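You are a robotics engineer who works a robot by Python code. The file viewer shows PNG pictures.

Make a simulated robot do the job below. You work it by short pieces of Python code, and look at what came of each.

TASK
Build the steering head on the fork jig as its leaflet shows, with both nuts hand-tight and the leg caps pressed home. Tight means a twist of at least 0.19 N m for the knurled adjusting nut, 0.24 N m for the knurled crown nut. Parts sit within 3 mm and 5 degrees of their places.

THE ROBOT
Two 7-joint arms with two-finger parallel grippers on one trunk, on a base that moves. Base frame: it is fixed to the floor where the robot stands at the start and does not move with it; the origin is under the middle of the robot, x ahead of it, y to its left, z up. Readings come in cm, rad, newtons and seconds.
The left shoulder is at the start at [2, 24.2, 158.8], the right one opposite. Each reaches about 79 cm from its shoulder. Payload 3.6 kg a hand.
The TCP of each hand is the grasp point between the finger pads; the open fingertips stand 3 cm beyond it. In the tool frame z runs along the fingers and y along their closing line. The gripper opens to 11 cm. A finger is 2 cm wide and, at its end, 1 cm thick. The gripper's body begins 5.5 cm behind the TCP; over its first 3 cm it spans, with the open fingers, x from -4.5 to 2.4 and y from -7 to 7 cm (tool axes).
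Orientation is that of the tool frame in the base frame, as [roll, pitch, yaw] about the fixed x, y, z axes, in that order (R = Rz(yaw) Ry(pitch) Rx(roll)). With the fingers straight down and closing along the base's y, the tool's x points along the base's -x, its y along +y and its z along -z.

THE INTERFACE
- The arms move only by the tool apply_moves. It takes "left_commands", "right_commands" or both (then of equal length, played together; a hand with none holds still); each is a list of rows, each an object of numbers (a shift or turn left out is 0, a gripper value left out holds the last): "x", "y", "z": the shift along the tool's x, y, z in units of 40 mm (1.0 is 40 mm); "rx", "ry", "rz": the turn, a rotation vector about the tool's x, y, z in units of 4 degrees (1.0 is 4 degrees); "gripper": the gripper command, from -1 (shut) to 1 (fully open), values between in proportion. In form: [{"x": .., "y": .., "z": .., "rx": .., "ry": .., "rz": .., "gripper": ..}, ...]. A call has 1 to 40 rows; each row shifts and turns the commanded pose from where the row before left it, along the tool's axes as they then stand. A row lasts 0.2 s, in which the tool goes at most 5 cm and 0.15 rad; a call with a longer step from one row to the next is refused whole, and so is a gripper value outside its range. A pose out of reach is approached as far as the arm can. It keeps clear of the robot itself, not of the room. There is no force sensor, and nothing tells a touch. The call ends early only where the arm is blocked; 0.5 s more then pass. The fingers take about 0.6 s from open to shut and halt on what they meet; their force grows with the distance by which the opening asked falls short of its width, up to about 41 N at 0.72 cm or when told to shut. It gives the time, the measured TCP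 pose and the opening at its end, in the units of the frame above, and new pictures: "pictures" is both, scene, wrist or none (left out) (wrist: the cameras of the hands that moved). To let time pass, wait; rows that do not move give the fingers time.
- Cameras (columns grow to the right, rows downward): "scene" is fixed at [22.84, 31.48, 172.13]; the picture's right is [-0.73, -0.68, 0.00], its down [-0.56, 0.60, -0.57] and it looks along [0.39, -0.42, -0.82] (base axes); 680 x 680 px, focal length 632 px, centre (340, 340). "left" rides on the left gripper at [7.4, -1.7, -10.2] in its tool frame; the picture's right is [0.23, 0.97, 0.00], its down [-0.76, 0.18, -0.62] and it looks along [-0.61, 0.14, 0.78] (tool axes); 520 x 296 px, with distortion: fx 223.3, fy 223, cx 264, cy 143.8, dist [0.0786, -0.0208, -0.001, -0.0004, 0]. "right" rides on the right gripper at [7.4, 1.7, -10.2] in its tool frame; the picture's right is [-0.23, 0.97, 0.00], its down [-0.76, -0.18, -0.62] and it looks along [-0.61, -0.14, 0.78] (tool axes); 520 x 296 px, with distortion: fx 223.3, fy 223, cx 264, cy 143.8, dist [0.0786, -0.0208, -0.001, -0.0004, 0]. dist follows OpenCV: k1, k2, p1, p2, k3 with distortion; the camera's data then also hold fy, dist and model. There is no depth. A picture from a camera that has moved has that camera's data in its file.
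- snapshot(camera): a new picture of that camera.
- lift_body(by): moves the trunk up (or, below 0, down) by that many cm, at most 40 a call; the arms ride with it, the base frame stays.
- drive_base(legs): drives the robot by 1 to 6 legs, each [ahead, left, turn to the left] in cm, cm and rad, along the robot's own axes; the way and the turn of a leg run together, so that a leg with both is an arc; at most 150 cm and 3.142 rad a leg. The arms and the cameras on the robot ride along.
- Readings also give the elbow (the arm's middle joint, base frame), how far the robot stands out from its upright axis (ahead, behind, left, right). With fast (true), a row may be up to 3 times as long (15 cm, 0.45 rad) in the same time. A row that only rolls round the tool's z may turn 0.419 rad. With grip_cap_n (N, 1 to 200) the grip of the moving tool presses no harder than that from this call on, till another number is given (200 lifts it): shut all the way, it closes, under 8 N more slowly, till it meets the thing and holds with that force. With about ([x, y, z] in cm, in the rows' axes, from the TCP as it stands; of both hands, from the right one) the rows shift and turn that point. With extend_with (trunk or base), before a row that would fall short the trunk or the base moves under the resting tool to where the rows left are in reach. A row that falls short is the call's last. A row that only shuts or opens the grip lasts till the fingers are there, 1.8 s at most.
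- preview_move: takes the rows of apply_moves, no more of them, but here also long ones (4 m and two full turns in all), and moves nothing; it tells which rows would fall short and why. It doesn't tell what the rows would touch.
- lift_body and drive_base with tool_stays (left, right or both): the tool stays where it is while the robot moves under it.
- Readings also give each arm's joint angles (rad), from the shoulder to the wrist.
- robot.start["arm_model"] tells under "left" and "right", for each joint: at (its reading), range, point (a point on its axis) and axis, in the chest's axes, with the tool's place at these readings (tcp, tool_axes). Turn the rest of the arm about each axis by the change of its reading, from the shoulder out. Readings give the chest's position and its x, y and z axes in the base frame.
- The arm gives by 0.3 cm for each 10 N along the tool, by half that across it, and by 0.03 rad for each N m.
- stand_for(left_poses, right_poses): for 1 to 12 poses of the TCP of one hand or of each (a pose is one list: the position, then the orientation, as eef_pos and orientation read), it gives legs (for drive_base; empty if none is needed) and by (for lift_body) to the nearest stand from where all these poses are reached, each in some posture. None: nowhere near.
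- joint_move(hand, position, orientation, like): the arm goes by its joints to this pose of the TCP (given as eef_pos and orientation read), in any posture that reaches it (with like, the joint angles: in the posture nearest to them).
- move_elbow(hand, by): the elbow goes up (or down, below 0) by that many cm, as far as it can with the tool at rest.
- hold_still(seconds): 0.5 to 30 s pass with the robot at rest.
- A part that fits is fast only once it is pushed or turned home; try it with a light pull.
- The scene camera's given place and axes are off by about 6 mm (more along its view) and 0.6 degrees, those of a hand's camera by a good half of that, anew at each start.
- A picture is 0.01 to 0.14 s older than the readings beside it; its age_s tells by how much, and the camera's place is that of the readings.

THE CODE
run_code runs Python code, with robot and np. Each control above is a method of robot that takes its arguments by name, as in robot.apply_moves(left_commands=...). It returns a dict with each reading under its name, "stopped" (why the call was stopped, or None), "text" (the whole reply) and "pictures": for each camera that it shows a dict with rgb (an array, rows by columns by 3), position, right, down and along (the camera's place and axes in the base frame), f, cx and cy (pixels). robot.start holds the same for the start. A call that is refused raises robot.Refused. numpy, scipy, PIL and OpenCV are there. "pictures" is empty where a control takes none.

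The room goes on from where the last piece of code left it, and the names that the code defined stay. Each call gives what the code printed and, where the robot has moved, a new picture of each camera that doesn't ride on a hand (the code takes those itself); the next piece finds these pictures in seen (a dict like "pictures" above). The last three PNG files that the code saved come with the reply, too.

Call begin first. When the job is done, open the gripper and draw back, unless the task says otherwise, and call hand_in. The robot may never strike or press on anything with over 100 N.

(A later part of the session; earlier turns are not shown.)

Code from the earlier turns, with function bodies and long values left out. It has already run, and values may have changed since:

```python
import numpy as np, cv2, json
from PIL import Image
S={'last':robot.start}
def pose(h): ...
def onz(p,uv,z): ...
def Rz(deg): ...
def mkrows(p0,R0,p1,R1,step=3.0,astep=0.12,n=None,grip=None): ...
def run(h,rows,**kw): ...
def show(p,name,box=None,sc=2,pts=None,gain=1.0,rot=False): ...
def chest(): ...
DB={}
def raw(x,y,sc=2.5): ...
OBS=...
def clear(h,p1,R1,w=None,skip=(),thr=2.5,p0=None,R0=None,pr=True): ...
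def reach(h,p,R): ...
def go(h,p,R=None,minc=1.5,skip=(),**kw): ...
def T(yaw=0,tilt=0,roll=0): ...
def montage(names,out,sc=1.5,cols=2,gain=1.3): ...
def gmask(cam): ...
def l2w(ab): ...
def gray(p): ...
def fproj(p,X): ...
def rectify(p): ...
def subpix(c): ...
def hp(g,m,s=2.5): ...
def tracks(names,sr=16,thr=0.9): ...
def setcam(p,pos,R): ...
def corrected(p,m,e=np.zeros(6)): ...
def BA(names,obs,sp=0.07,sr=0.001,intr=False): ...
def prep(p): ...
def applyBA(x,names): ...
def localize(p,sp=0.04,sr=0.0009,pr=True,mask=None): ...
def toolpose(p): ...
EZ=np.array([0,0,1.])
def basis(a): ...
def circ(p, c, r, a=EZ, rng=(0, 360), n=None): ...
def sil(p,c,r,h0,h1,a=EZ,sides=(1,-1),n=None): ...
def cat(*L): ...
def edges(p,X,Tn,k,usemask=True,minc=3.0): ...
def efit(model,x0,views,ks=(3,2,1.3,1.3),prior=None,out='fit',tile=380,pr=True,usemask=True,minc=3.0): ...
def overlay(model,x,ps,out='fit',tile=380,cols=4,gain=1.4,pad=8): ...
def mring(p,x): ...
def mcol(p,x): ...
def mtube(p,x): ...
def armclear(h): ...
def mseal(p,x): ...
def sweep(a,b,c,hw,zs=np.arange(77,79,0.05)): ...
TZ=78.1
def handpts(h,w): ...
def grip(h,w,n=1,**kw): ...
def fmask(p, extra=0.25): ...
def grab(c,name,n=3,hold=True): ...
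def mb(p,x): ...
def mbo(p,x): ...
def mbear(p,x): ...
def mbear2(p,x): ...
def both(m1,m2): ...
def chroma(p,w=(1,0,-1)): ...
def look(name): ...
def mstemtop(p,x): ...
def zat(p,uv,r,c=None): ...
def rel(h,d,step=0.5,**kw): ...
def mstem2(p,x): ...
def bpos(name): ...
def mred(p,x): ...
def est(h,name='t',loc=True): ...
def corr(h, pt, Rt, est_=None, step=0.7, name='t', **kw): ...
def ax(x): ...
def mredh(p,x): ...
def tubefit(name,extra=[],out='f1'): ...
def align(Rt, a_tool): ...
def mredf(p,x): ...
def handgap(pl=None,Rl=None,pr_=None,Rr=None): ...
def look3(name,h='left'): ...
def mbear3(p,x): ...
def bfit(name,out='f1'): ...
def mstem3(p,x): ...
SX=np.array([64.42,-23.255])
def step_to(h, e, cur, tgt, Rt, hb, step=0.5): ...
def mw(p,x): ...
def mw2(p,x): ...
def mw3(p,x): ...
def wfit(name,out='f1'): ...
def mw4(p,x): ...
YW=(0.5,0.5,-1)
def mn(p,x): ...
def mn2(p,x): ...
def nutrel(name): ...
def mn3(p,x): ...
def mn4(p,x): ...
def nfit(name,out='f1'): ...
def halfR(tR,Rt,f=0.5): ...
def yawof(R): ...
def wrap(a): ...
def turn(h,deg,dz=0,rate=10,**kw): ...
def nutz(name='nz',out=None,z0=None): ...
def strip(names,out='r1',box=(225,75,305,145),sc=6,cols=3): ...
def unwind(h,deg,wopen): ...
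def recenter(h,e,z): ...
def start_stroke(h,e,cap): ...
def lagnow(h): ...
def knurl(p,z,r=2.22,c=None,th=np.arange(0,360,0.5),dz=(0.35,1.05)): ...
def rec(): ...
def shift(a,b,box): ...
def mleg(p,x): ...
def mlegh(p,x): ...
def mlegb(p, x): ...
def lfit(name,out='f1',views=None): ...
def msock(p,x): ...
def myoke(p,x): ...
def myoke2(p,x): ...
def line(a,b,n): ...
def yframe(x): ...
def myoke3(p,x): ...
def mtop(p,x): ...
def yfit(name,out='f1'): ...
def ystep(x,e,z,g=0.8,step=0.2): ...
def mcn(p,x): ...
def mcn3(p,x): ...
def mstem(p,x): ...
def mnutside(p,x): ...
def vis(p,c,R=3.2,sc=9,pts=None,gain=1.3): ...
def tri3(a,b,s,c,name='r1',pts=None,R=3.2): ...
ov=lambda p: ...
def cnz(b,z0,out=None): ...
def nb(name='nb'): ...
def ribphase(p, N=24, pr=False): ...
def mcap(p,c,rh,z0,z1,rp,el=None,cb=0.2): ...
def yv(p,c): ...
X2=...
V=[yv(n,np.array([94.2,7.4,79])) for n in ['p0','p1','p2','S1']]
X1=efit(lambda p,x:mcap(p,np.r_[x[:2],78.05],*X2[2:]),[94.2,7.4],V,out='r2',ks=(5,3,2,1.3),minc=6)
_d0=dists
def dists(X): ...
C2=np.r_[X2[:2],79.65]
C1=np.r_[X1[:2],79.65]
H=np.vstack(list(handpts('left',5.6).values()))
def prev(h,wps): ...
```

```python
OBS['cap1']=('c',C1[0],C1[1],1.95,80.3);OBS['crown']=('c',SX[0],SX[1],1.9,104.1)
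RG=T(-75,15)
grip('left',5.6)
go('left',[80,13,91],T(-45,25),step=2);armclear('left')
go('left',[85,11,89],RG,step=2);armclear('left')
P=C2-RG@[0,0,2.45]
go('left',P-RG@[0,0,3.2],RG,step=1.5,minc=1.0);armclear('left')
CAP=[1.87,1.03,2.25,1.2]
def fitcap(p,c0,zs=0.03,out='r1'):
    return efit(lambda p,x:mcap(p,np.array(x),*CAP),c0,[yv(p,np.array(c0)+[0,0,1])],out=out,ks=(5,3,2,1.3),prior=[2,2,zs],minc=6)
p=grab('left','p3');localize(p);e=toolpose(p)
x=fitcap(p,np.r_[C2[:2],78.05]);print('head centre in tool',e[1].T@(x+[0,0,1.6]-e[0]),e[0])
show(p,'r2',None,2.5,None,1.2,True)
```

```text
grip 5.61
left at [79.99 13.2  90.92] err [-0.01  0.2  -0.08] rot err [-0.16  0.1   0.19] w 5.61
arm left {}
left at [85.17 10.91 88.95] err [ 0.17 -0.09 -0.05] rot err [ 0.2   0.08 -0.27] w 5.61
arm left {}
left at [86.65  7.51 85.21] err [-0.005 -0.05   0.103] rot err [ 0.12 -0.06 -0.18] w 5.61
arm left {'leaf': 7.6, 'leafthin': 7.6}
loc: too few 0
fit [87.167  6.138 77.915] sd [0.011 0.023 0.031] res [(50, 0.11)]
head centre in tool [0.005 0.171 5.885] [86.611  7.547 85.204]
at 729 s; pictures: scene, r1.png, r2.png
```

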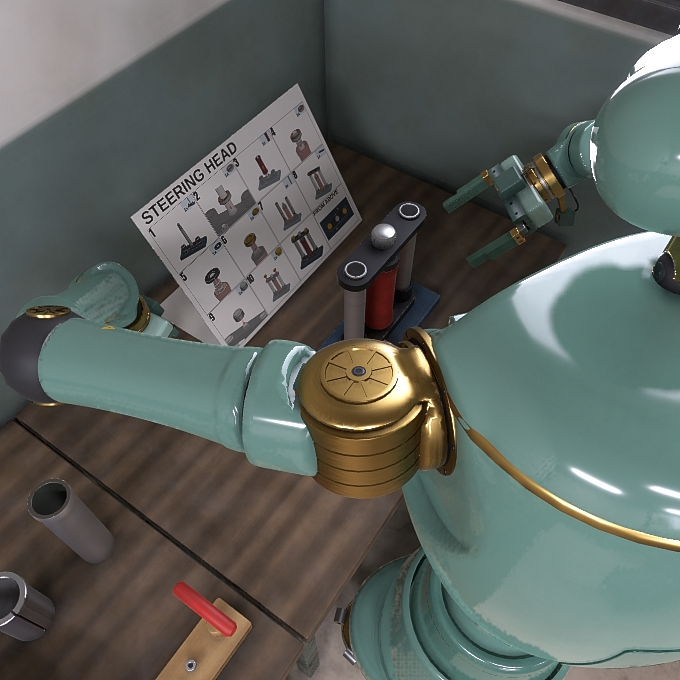

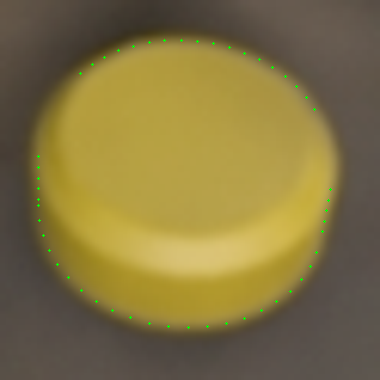

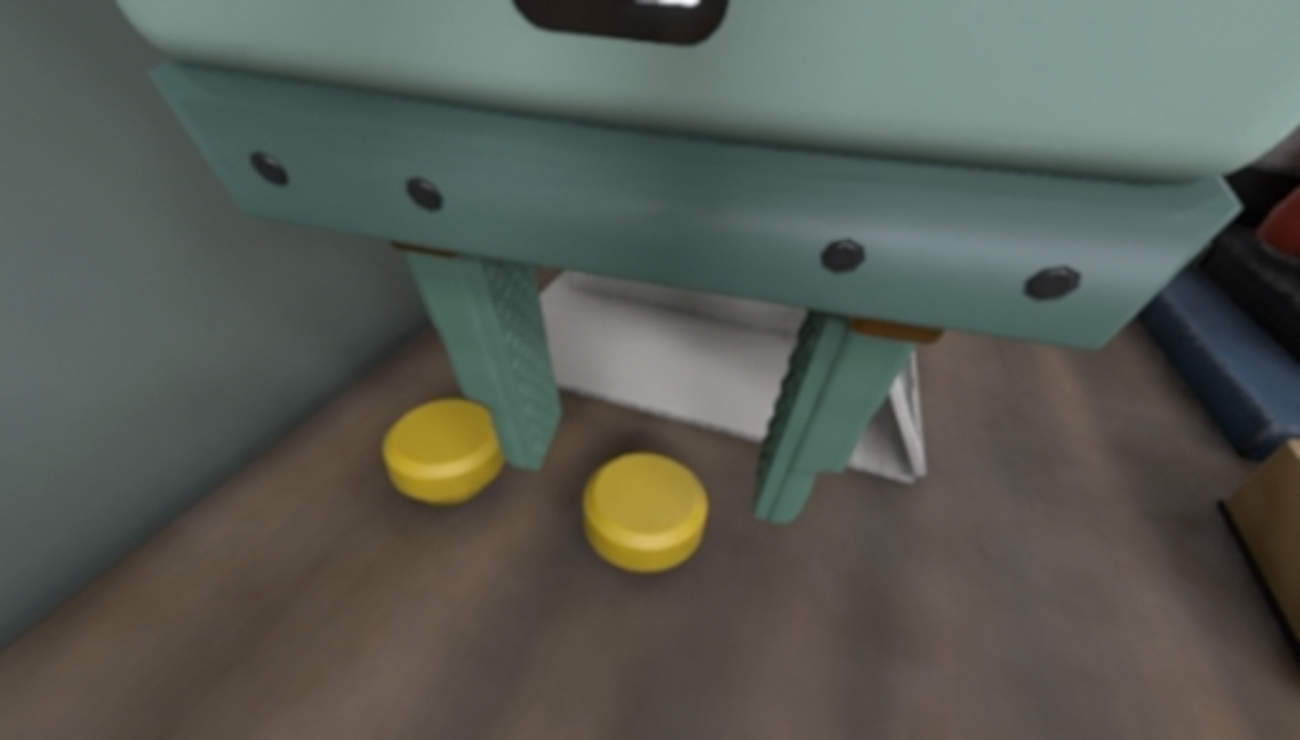

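```python
for q in [(0,648),(200,500),(420,328)]:
    X=onz(p,raw(*q),78.05);print(X,X[0]+0.143*X[1])
print('leaf front corner',onz(p,raw(925,474),78.1),'base edge',onz(p,raw(560,389),78.1))
x=fitcap(p,np.r_[C2[:2],78.05],zs=0.005,out=None);hc=x+[0,0,1.6]
tgt=hc-RG@[0,0.05,2.45]
run('left',mkrows(e[0],e[1],tgt,RG,0.6))
p=grab('left','p4');e=toolpose(p)
x=fitcap(p,np.r_[C2[:2],78.05],zs=0.01);print('head centre in tool',e[1].T@(x+[0,0,1.6]-e[0]),e[0]);armclear('left')
show(p,'r2',None,2.5,None,1.2,True)
```

```text
[99.786 17.002 78.05 ] 102.21767611361811
[100.439  11.9    78.05 ] 102.14022723453306
[102.404   0.514  78.05 ] 102.47705343777137
leaf front corner [79.169 -1.974 78.1  ] base edge [93.87   1.021 78.1  ]
fit [87.129  6.236 78.047] sd [0.007 0.009 0.006] res [(50, 0.22)]
fit [87.223  6.236 77.958] sd [0.011 0.025 0.024] res [(40, 0.16)]
head centre in tool [-0.123  0.115  2.578] [86.901  6.965 82.015]
arm left {'leaf': 6.3, 'leafthin': 6.3}
at 731 s; pictures: scene, r1.png, r2.png
```

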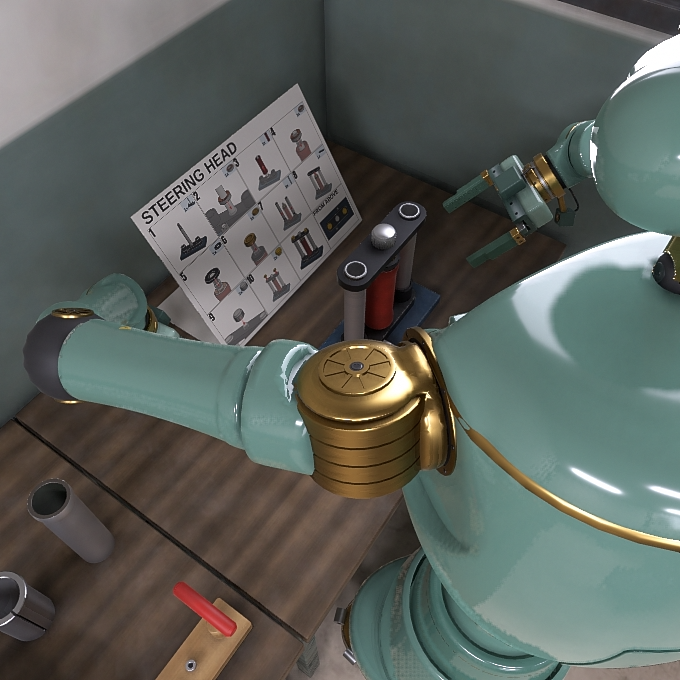

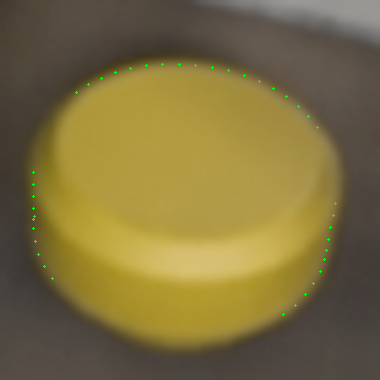

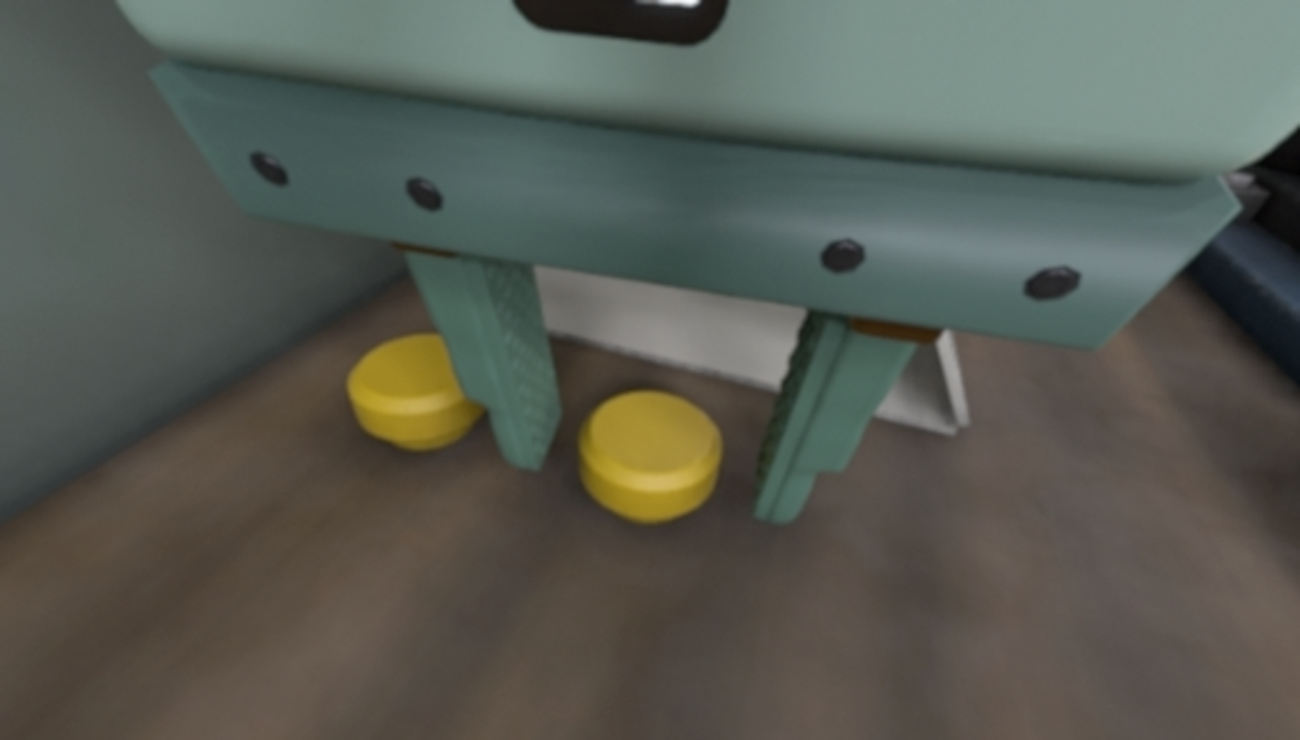

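```python
grip('left',4.4)
grip('left',0,grip_cap_n=20)
p=grab('left','p5');e=toolpose(p)
x=fitcap(p,np.r_[87.2,6.24,78.05],zs=0.01,out=None);hbc=e[1].T@(x-e[0]);ha=e[1].T@EZ;print('plug underside in tool',hbc,'axis',ha)
rel('left',-RG@[0,0,3],0.7)
p=grab('left','p6')
strip(['p4','p5','p6'],'r2',box=(220,70,300,155))
```

```text
grip 4.42
grip 3.64
fit [87.113  6.246 78.043] sd [0.018 0.02  0.014] res [(21, 0.16)]
plug underside in tool [0.37  0.032 3.957] axis [-0.259 -0.001 -0.966]
left moved [-0.33  0.67  2.87] asked [-0.201  0.75   2.898] now [86.62  7.49 84.83] drot [0. 0. 0.] w 3.64
at 735 s; pictures: scene, r2.png
```

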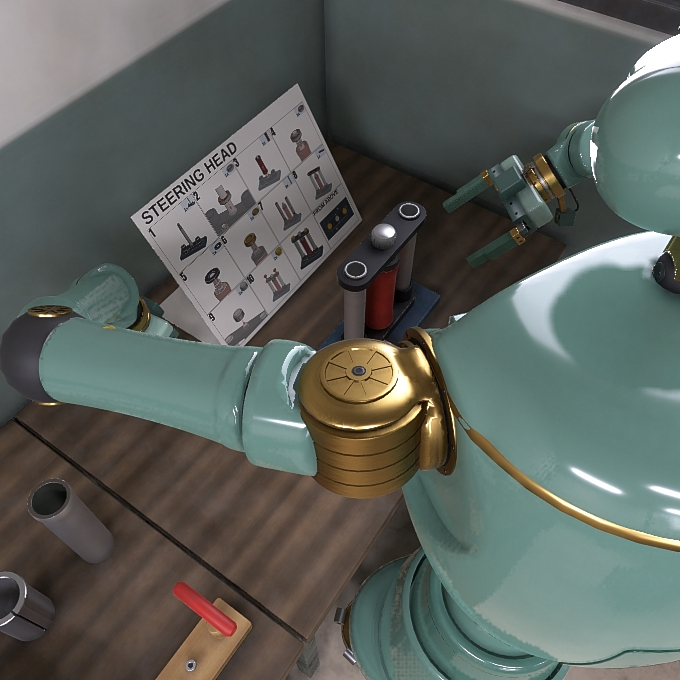

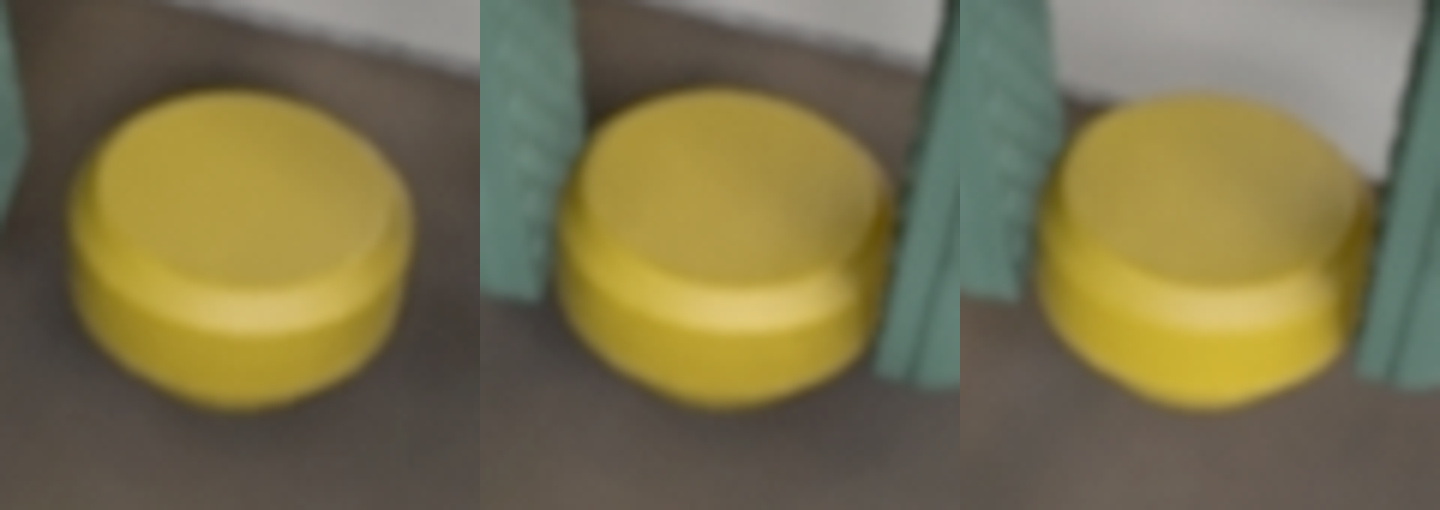

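```python
go('left',[84,12,90],RG,step=2)
go('left',[74,10,104],T(-45,15),step=3);armclear('left')
RI=T(-10,15)
go('left',[66,-4,113],RI,step=3);armclear('left')
LR=np.array([65.51,-30.65,102.42]);LL=np.array([63.34,-15.80,102.42])
Pf=LR+[0,0,-1.0]-RI@hbc
for PVn,RVn in [([56,-34.7,103],T(55,53)),([55,-41,103],T(55,53)),([56,-42,103],T(58,53)),([57,-43,103],T(60,53)),([55,-39,103],T(45,53))]:
    print(PVn,handgap(Pf,RI,np.array(PVn),RVn),handgap(Pf+[0,0,5],RI,np.array(PVn),RVn),clear('right',PVn,RVn),reach('right',PVn,RVn))
print(prev('left',[(Pf+[0,0,8],RI),(Pf-[0,0,2],RI)]))
```

```text
left at [83.88 12.04 89.88] err [-0.12  0.04 -0.12] rot err [-0.   -0.03  0.2 ] w 3.64
left at [ 74.18  10.13 104.22] err [0.18 0.13 0.22] rot err [ 0.01 -0.11 -0.1 ] w 3.64
arm left {}
left at [ 65.82  -3.99 113.12] err [-0.18  0.01  0.12] rot err [-0.11 -0.11  0.14] w 3.64
arm left {}
[56, -34.7, 103] 2.24 5.44 3.112300992469343 True
[55, -41, 103] 7.71 9.47 3.1189707119350083 True
[56, -42, 103] 8.15 9.65 3.1189707119350083 True
[57, -43, 103] 8.5 9.94 3.1189707119350083 True
[55, -39, 103] 5.23 8.46 3.1189707119350083 True
every row is in reach
at 740 s; pictures: scene
```

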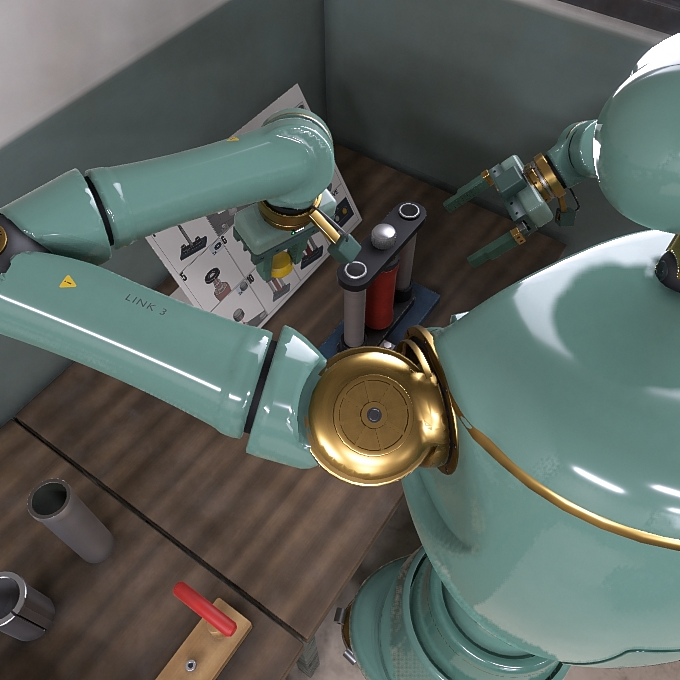

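```python
PV2=np.array([56,-40.5,103]);RV2=T(52,53)
go('right',PV2,RV2,step=2);armclear('right')
go('left',LR+[0,0,6]-RI@hbc,RI,step=3);armclear('left')
go('left',LR+[0,0,2.5]-RI@hbc,RI,step=1.2,minc=1.0);print(handgap())
a,b,s=look3('q0');e=toolpose(a);c=e[0]+e[1]@hbc;print('plug est',c,c[:2]-LR[:2],'axis',np.degrees((e[1]@ha)[:2]))
def capov(p,c,a_=EZ):
    return np.vstack([circ(p,c,1.22,a_,rng=(-90,90))[0],circ(p,c+1.03*a_,1.87,a_,rng=(-90,90))[0],sil(p,c,1.87,1.1,1.9,a_,n=5)[0],sil(p,c,1.22,0,.9,a_,n=5)[0]])
L=LR
ovc=lambda p:np.vstack([capov(p,c),circ(p,L,1.62,n=30)[0]])
tri3(a,b,s,L+[0,0,2],'r1',ovc,R=4)
tri3(a,b,s,L+[0,0,2],'r2',R=4)
montage(['q0l','q0r'],'r3',sc=2,cols=1)
```

```text
right at [ 56.01 -40.46 102.94] err [ 0.01  0.04 -0.06] rot err [ 0.15 -0.09  0.09] w 10.99
arm right {}
left at [ 64.72 -30.61 112.3 ] err [-0.128 -0.044 -0.038] rot err [-0.11 -0.11  0.03] w 3.64
arm left {}
left at [ 64.96 -30.47 108.88] err [0.112 0.096 0.042] rot err [ 0.29  0.17 -0.11] w 3.64
8.07
plug est [ 65.658 -30.559 105.013] [0.148 0.091] axis [ 0.178 -0.273]
at 745 s; pictures: scene, r1.png, r2.png, r3.png
```

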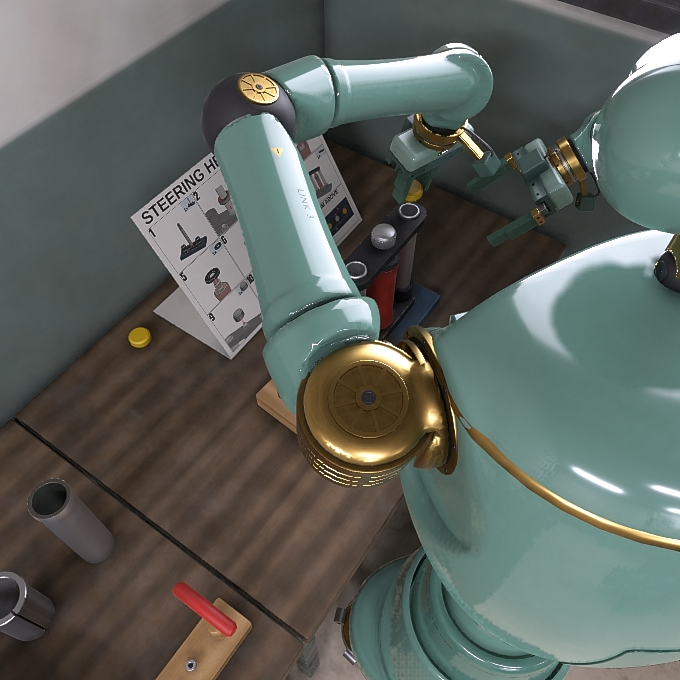

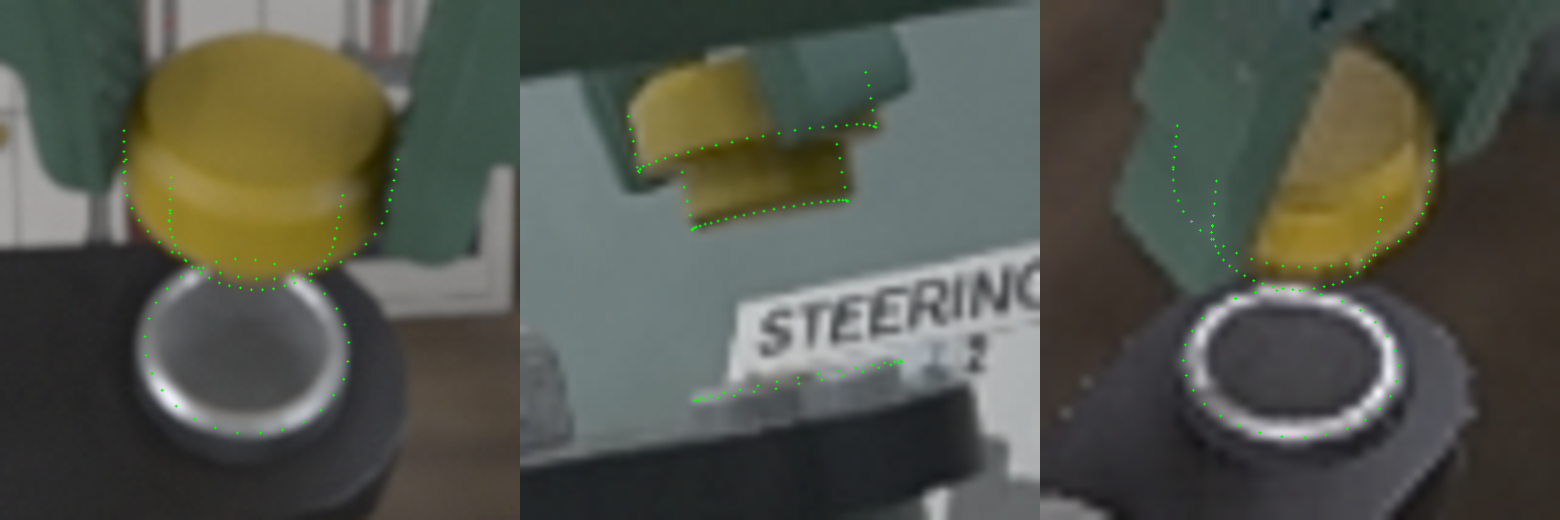

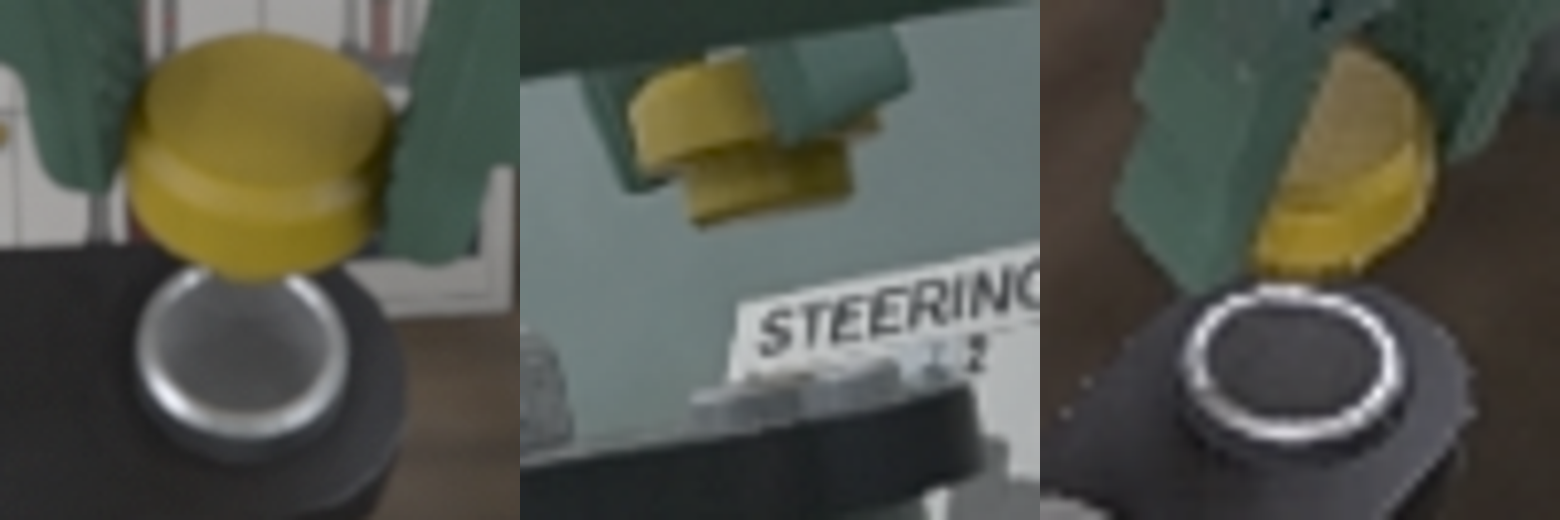

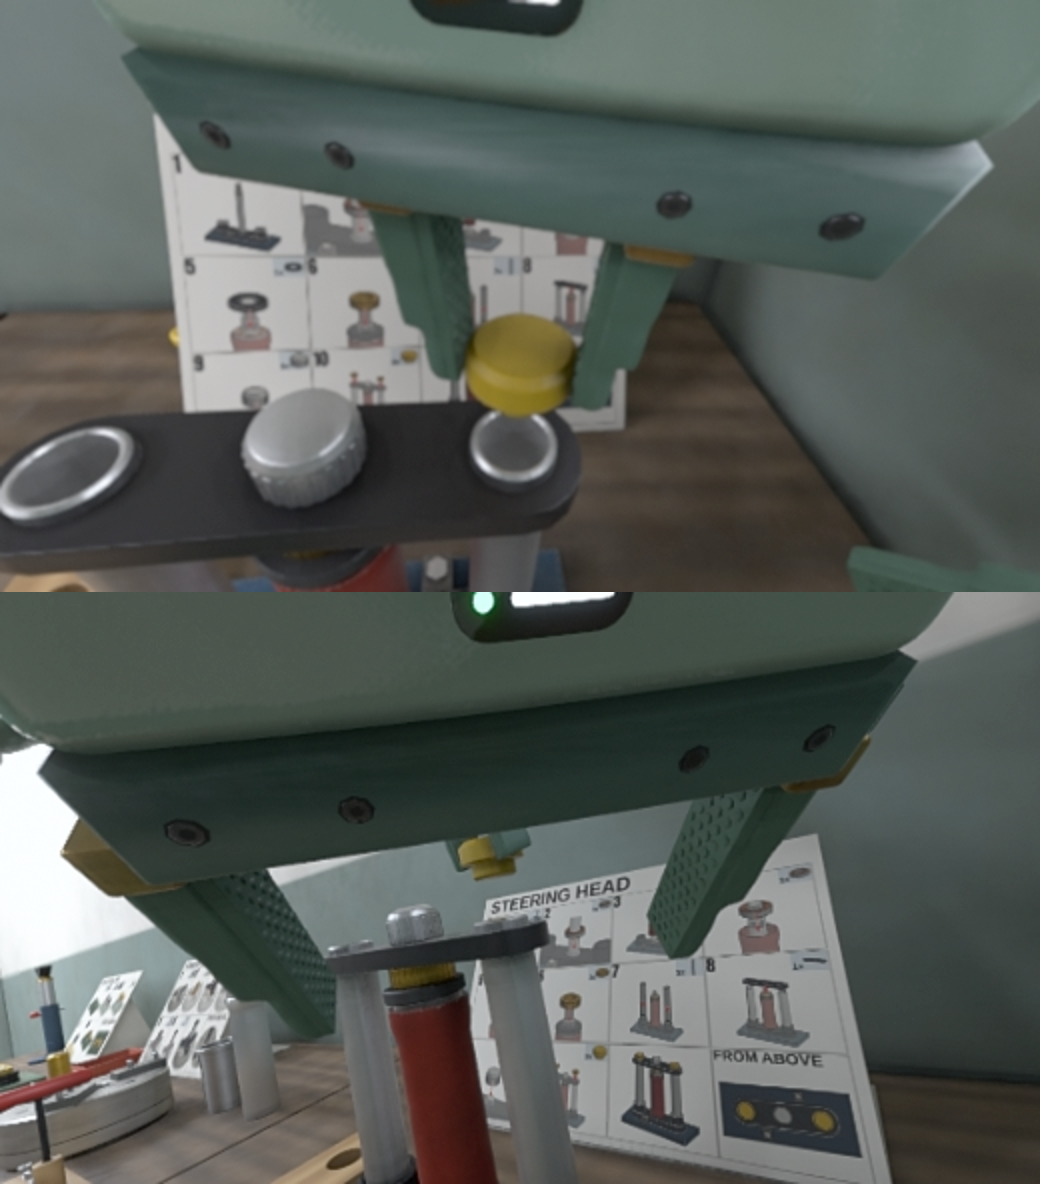

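```python
xl=efit(lambda p,x:circ(p,np.r_[x,102.42],1.62,rng=(-125,125),n=40),LR[:2],[a,s],out=None,ks=(2,1.3))
def plugR(b,c0,out=None):
    def m(p,x):
        c=np.array(x[:3]);return cat(sil(p,c,x[3],0.15,0.6,n=6),circ(p,c+[0,0,0.1],x[3],rng=(120,240),n=14) if p['position'][2]<c0[2]+0.1 else circ(p,c+[0,0,0.1],x[3],rng=(-60,60),n=14))
    x=efit(m,np.r_[c0,1.26],[chroma(b,YW)],out=out,ks=(2,1.3),prior=[.1,.1,.2,.1],minc=5,pr=False)
    d=c0-np.array(b['position']);d[2]=0;d/=np.linalg.norm(d);v=np.array([d[1],-d[0],0])
    print('plug: right of estimate %.3f, right of leg %.3f, z %.2f r %.2f'%((x[:3]-c0)@v,(x[:3]-L)@v,x[2]+0.1,x[3]));return x
plugR(b,c)
step_to('left',e,c+[0.03,-0.02,0],L+[0,0,0.45],RI,hbc,0.5)
a,b,s=look3('q1');e=toolpose(a);c=e[0]+e[1]@hbc;print('plug est',c,c[:2]-L[:2],'axis',np.degrees((e[1]@ha)[:2]))
plugR(b,c)
tri3(a,b,s,L+[0,0,1],'r1',ovc,R=3.2)
tri3(a,b,s,L+[0,0,1],'r2',R=3.2)
```

```text
fit [ 65.444 -30.579] sd [0.006 0.009] res [(40, 0.34), (40, 0.12)]
plug: right of estimate 0.054, right of leg 0.096, z 105.15 r 1.29
plug est [ 65.439 -30.653 102.713] [-0.071 -0.003] axis [-0.125 -0.011]
plug: right of estimate 0.063, right of leg 0.015, z 102.86 r 1.31
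at 747 s; pictures: scene, r1.png, r2.png
```

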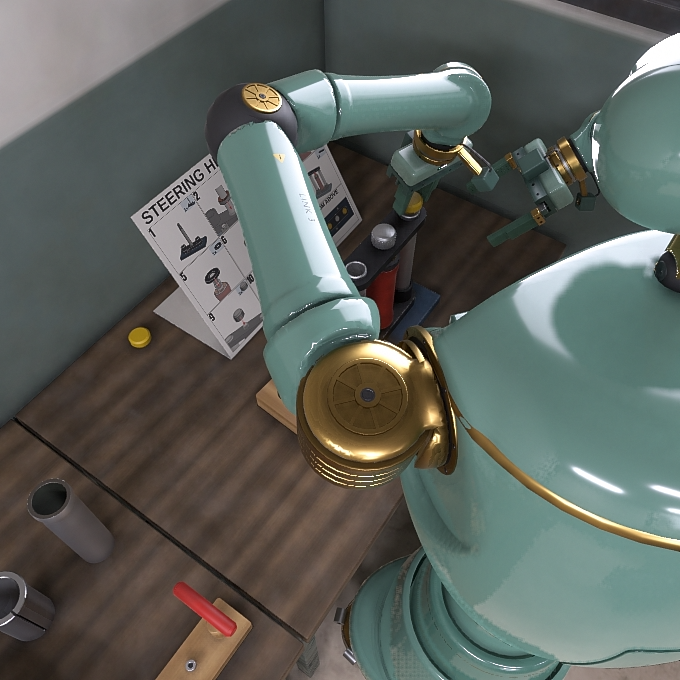

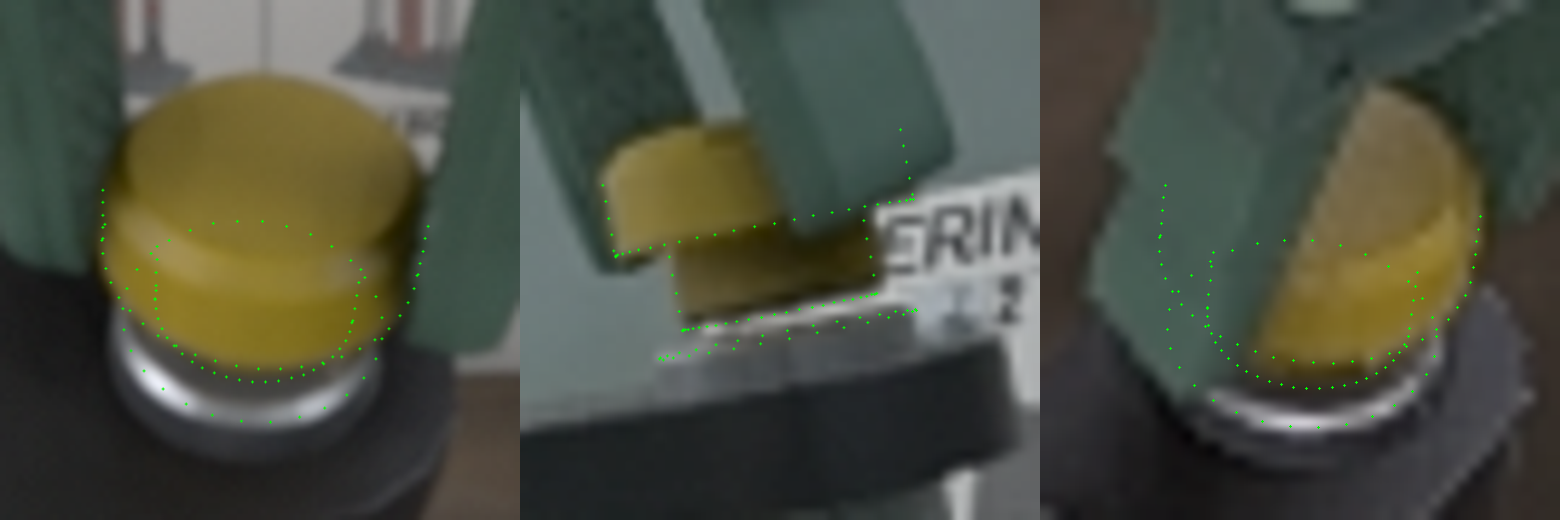

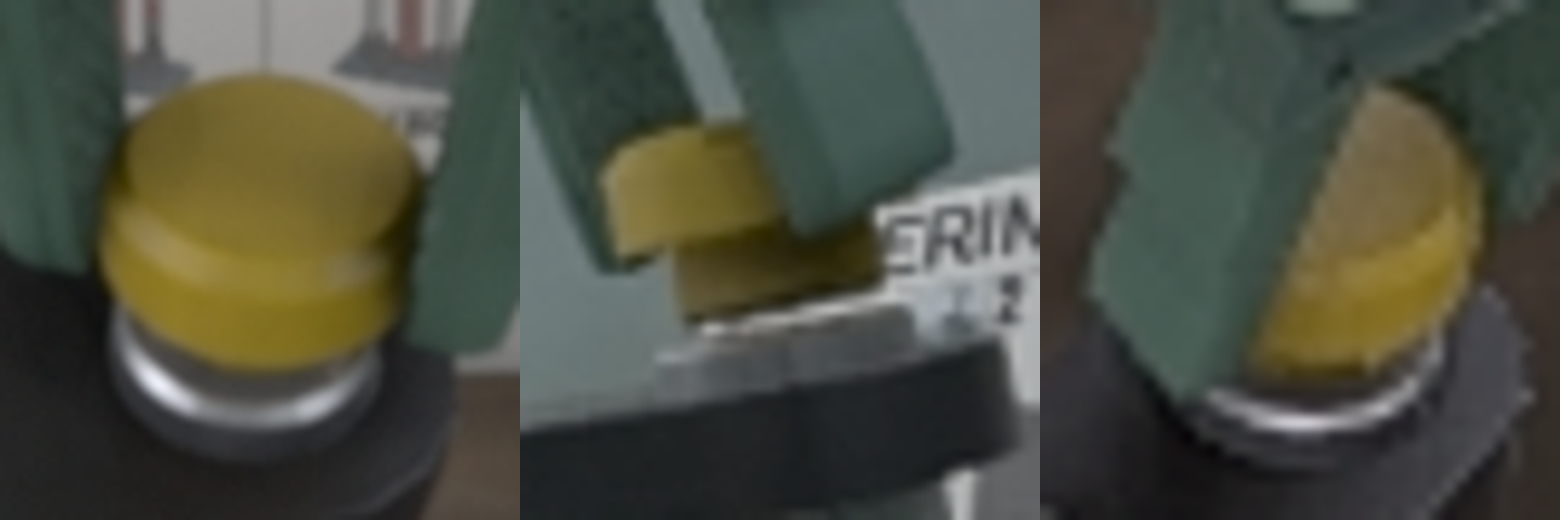

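```python
grip('left',0,grip_cap_n=36)
zc=e[0][2]
def down(h,dz,step=0.15):
    R=pose(h)[1];n=int(np.ceil(abs(dz)/step));d=R.T@np.array([0,0,-dz/n])/4
    return run(h,[dict(x=float(d[0]),y=float(d[1]),z=float(d[2]))]*n)
ims=[]
for i,dz in enumerate([0.6,0.4]):
    down('left',dz);zc-=dz
    a,b,s=look3('q2%d'%i);e=toolpose(a);c=e[0]+e[1]@hbc;print('plug est',c,c[:2]-L[:2],'axis',np.degrees((e[1]@ha)[:2]),'zlag %.2f'%(e[0][2]-zc))
    ims.append(np.hstack([vis(p,L+[0,0,.7],3.2) for p in (a,b,s)]))
    if e[0][2]-zc>0.25: break
Image.fromarray(np.vstack(ims)).save('r1.png')
```

```text
grip 3.61
plug est [ 65.508 -30.639 102.318] [-0.002  0.011] axis [-0.18 -0.02] zlag 0.21
plug est [ 65.429 -30.661 101.855] [-0.081 -0.011] axis [ 0.084 -0.163] zlag 0.15
at 750 s; pictures: scene, r1.png
```

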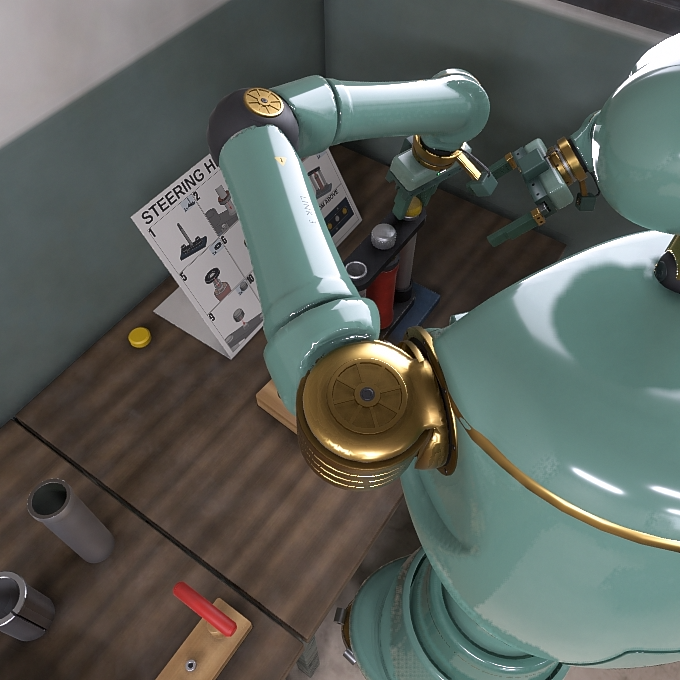

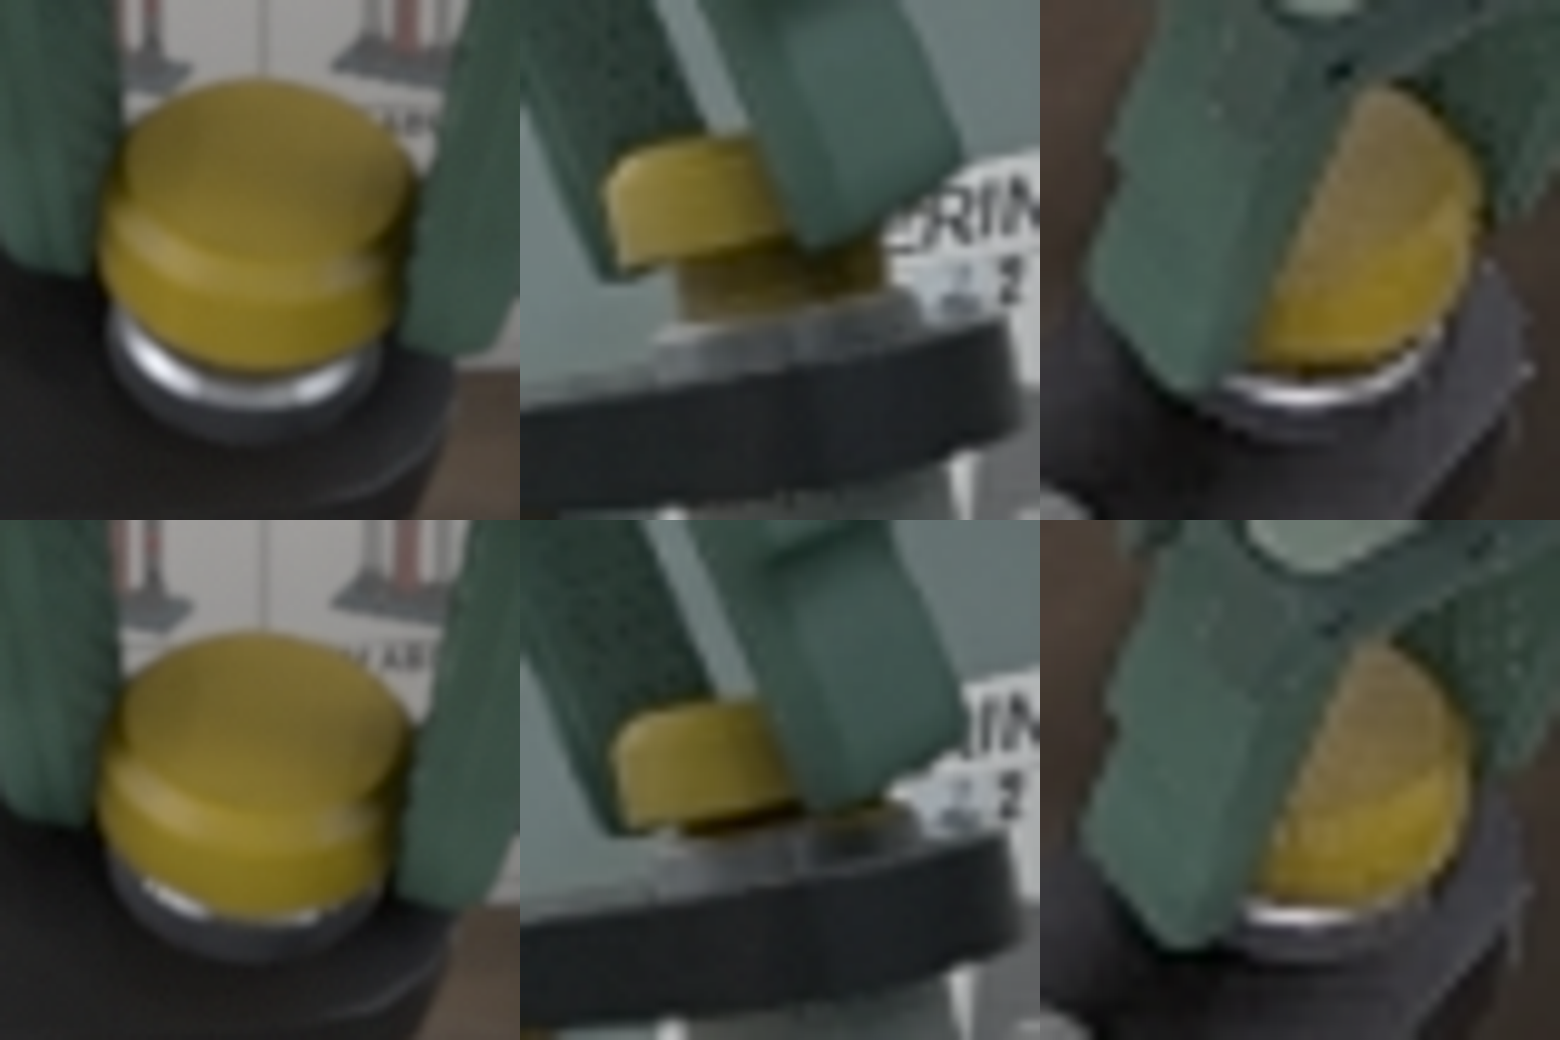

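```python
ims=[]
for i,dz in enumerate([0.4,0.3,0.3]):
    down('left',dz);zc-=dz
    a,b,s=look3('q3%d'%i);e=toolpose(a);c=e[0]+e[1]@hbc;print('plug est',c,c[:2]-L[:2],'axis',np.degrees((e[1]@ha)[:2]),'zlag %.2f'%(e[0][2]-zc))
    ims.append(np.hstack([vis(p,L+[0,0,.5],3.2) for p in (a,b,s)]))
    if e[0][2]-zc>0.8: break
Image.fromarray(np.vstack(ims)).save('r1.png')
```

```text
plug est [ 65.411 -30.595 101.566] [-0.099  0.055] axis [-0.163 -0.162] zlag 0.25
plug est [ 65.403 -30.594 101.562] [-0.107  0.056] axis [-0.252 -0.149] zlag 0.55
plug est [ 65.38  -30.61  101.512] [-0.13  0.04] axis [-0.404 -0.194] zlag 0.80
at 753 s; pictures: scene, r1.png
```

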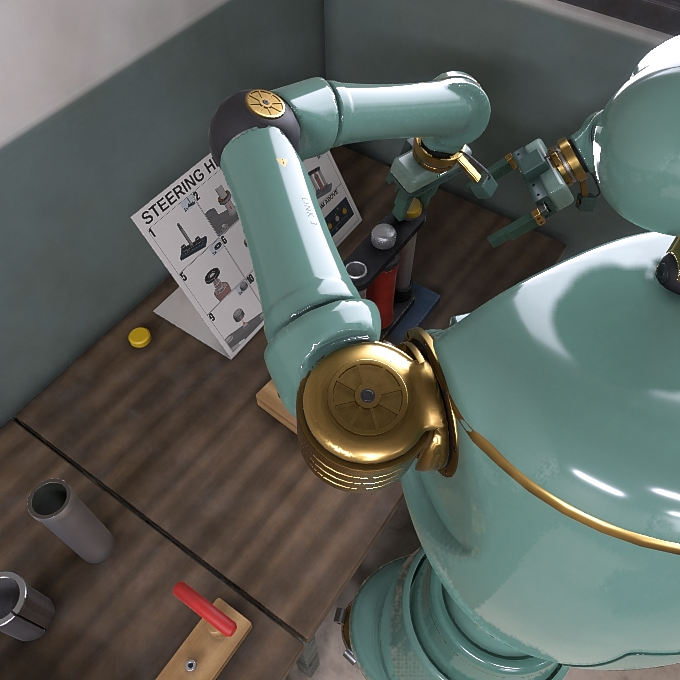

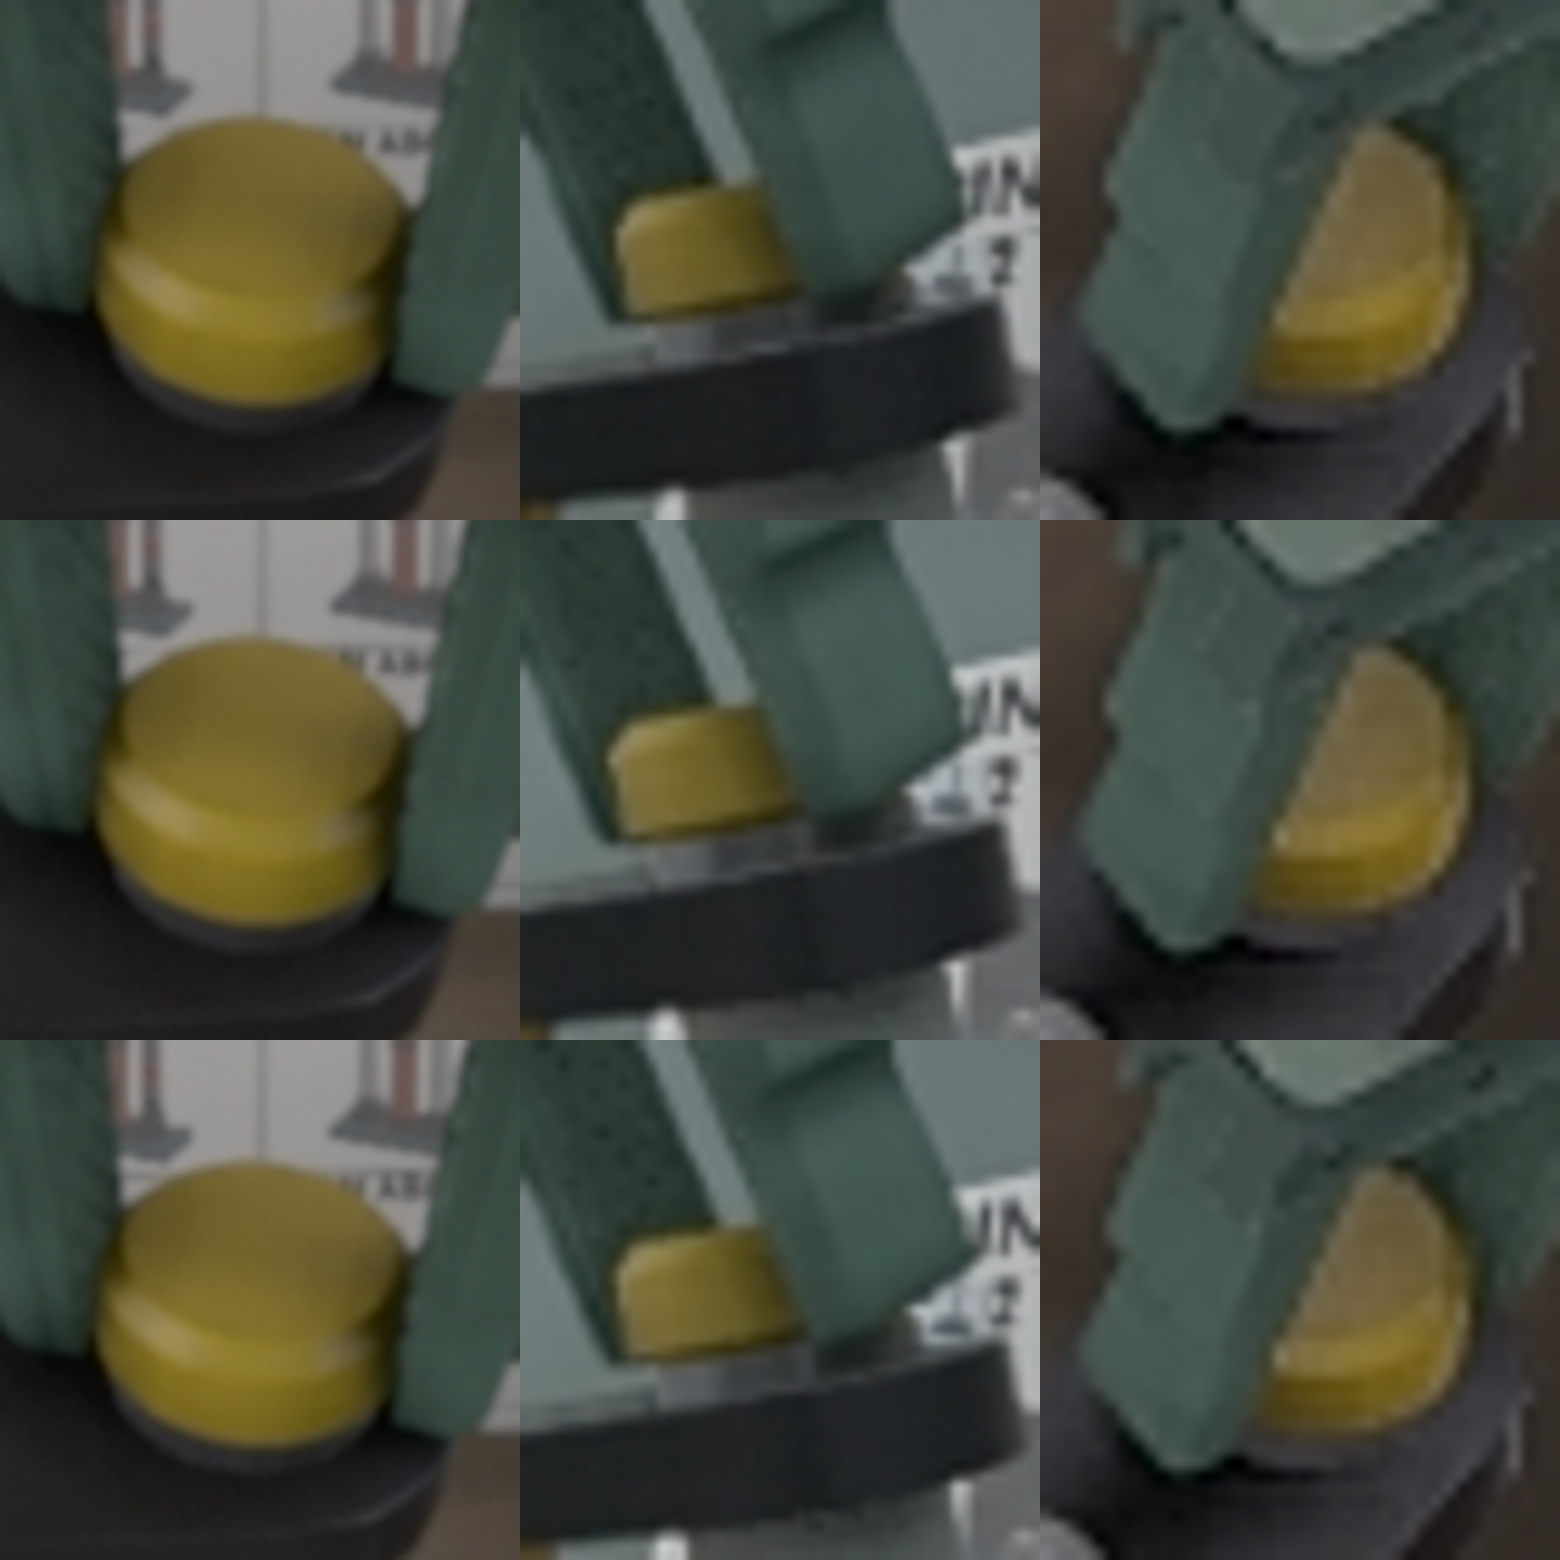

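```python
def capz(b,Lc,z0,out=None):
    # height of the head's underside from the side camera (left part of the near rim, and the top)
    def m(p,x):
        c=np.r_[Lc[:2],x[0]];return circ(p,c,1.85,rng=(-70,-10),n=16)
    def m2(p,x):
        c=np.r_[Lc[:2],x[0]];return circ(p,c,1.5,rng=(-60,-15),n=12)
    q=chroma(b,YW)
    return round(efit(m,[z0],[q],out=out,ks=(2,1.3,1.3),pr=False,minc=5)[0],3),round(efit(m2,[z0+1.25],[q],out=None,ks=(2,1.3,1.3),pr=False,minc=5)[0],3)
for n,z in [('q1r',103.75),('q21r',102.9),('q30r',102.6),('q31r',102.6),('q32r',102.6)]: print(n,capz(DB[n],L,z))
down('left',0.4);zc-=0.4
a,b,s=look3('q4');e=toolpose(a);c=e[0]+e[1]@hbc;print('plug est',c,c[:2]-L[:2],'axis',np.degrees((e[1]@ha)[:2]),'zlag %.2f'%(e[0][2]-zc),capz(b,L,102.6,'r2'))
down('left',-1.1,0.25);zc+=1.1
a2,b2,s2=look3('q5');e=toolpose(a2);c=e[0]+e[1]@hbc;print('plug est',c,c[:2]-L[:2],'axis',np.degrees((e[1]@ha)[:2]),'zlag %.2f'%(e[0][2]-zc),capz(b2,L,102.6))
Image.fromarray(np.vstack([np.hstack([vis(p,L+[0,0,.5],2.6) for p in P_]) for P_ in [(a,b,s),(a2,b2,s2)]])).save('r1.png')
```

```text
q1r (np.float64(103.708), np.float64(105.044))
q21r (np.float64(102.769), np.float64(104.106))
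q30r (np.float64(102.48), np.float64(103.865))
q31r (np.float64(102.466), np.float64(103.857))
q32r (np.float64(102.47), np.float64(103.851))
plug est [ 65.348 -30.754 101.564] [-0.162 -0.104] axis [-0.774 -0.138] zlag 1.24 (np.float64(102.465), np.float64(103.851))
plug est [ 65.408 -30.688 101.586] [-0.102 -0.038] axis [-0.356 -0.059] zlag 0.17 (np.float64(102.485), np.float64(103.867))
at 756 s; pictures: scene, r2.png, r1.png
```

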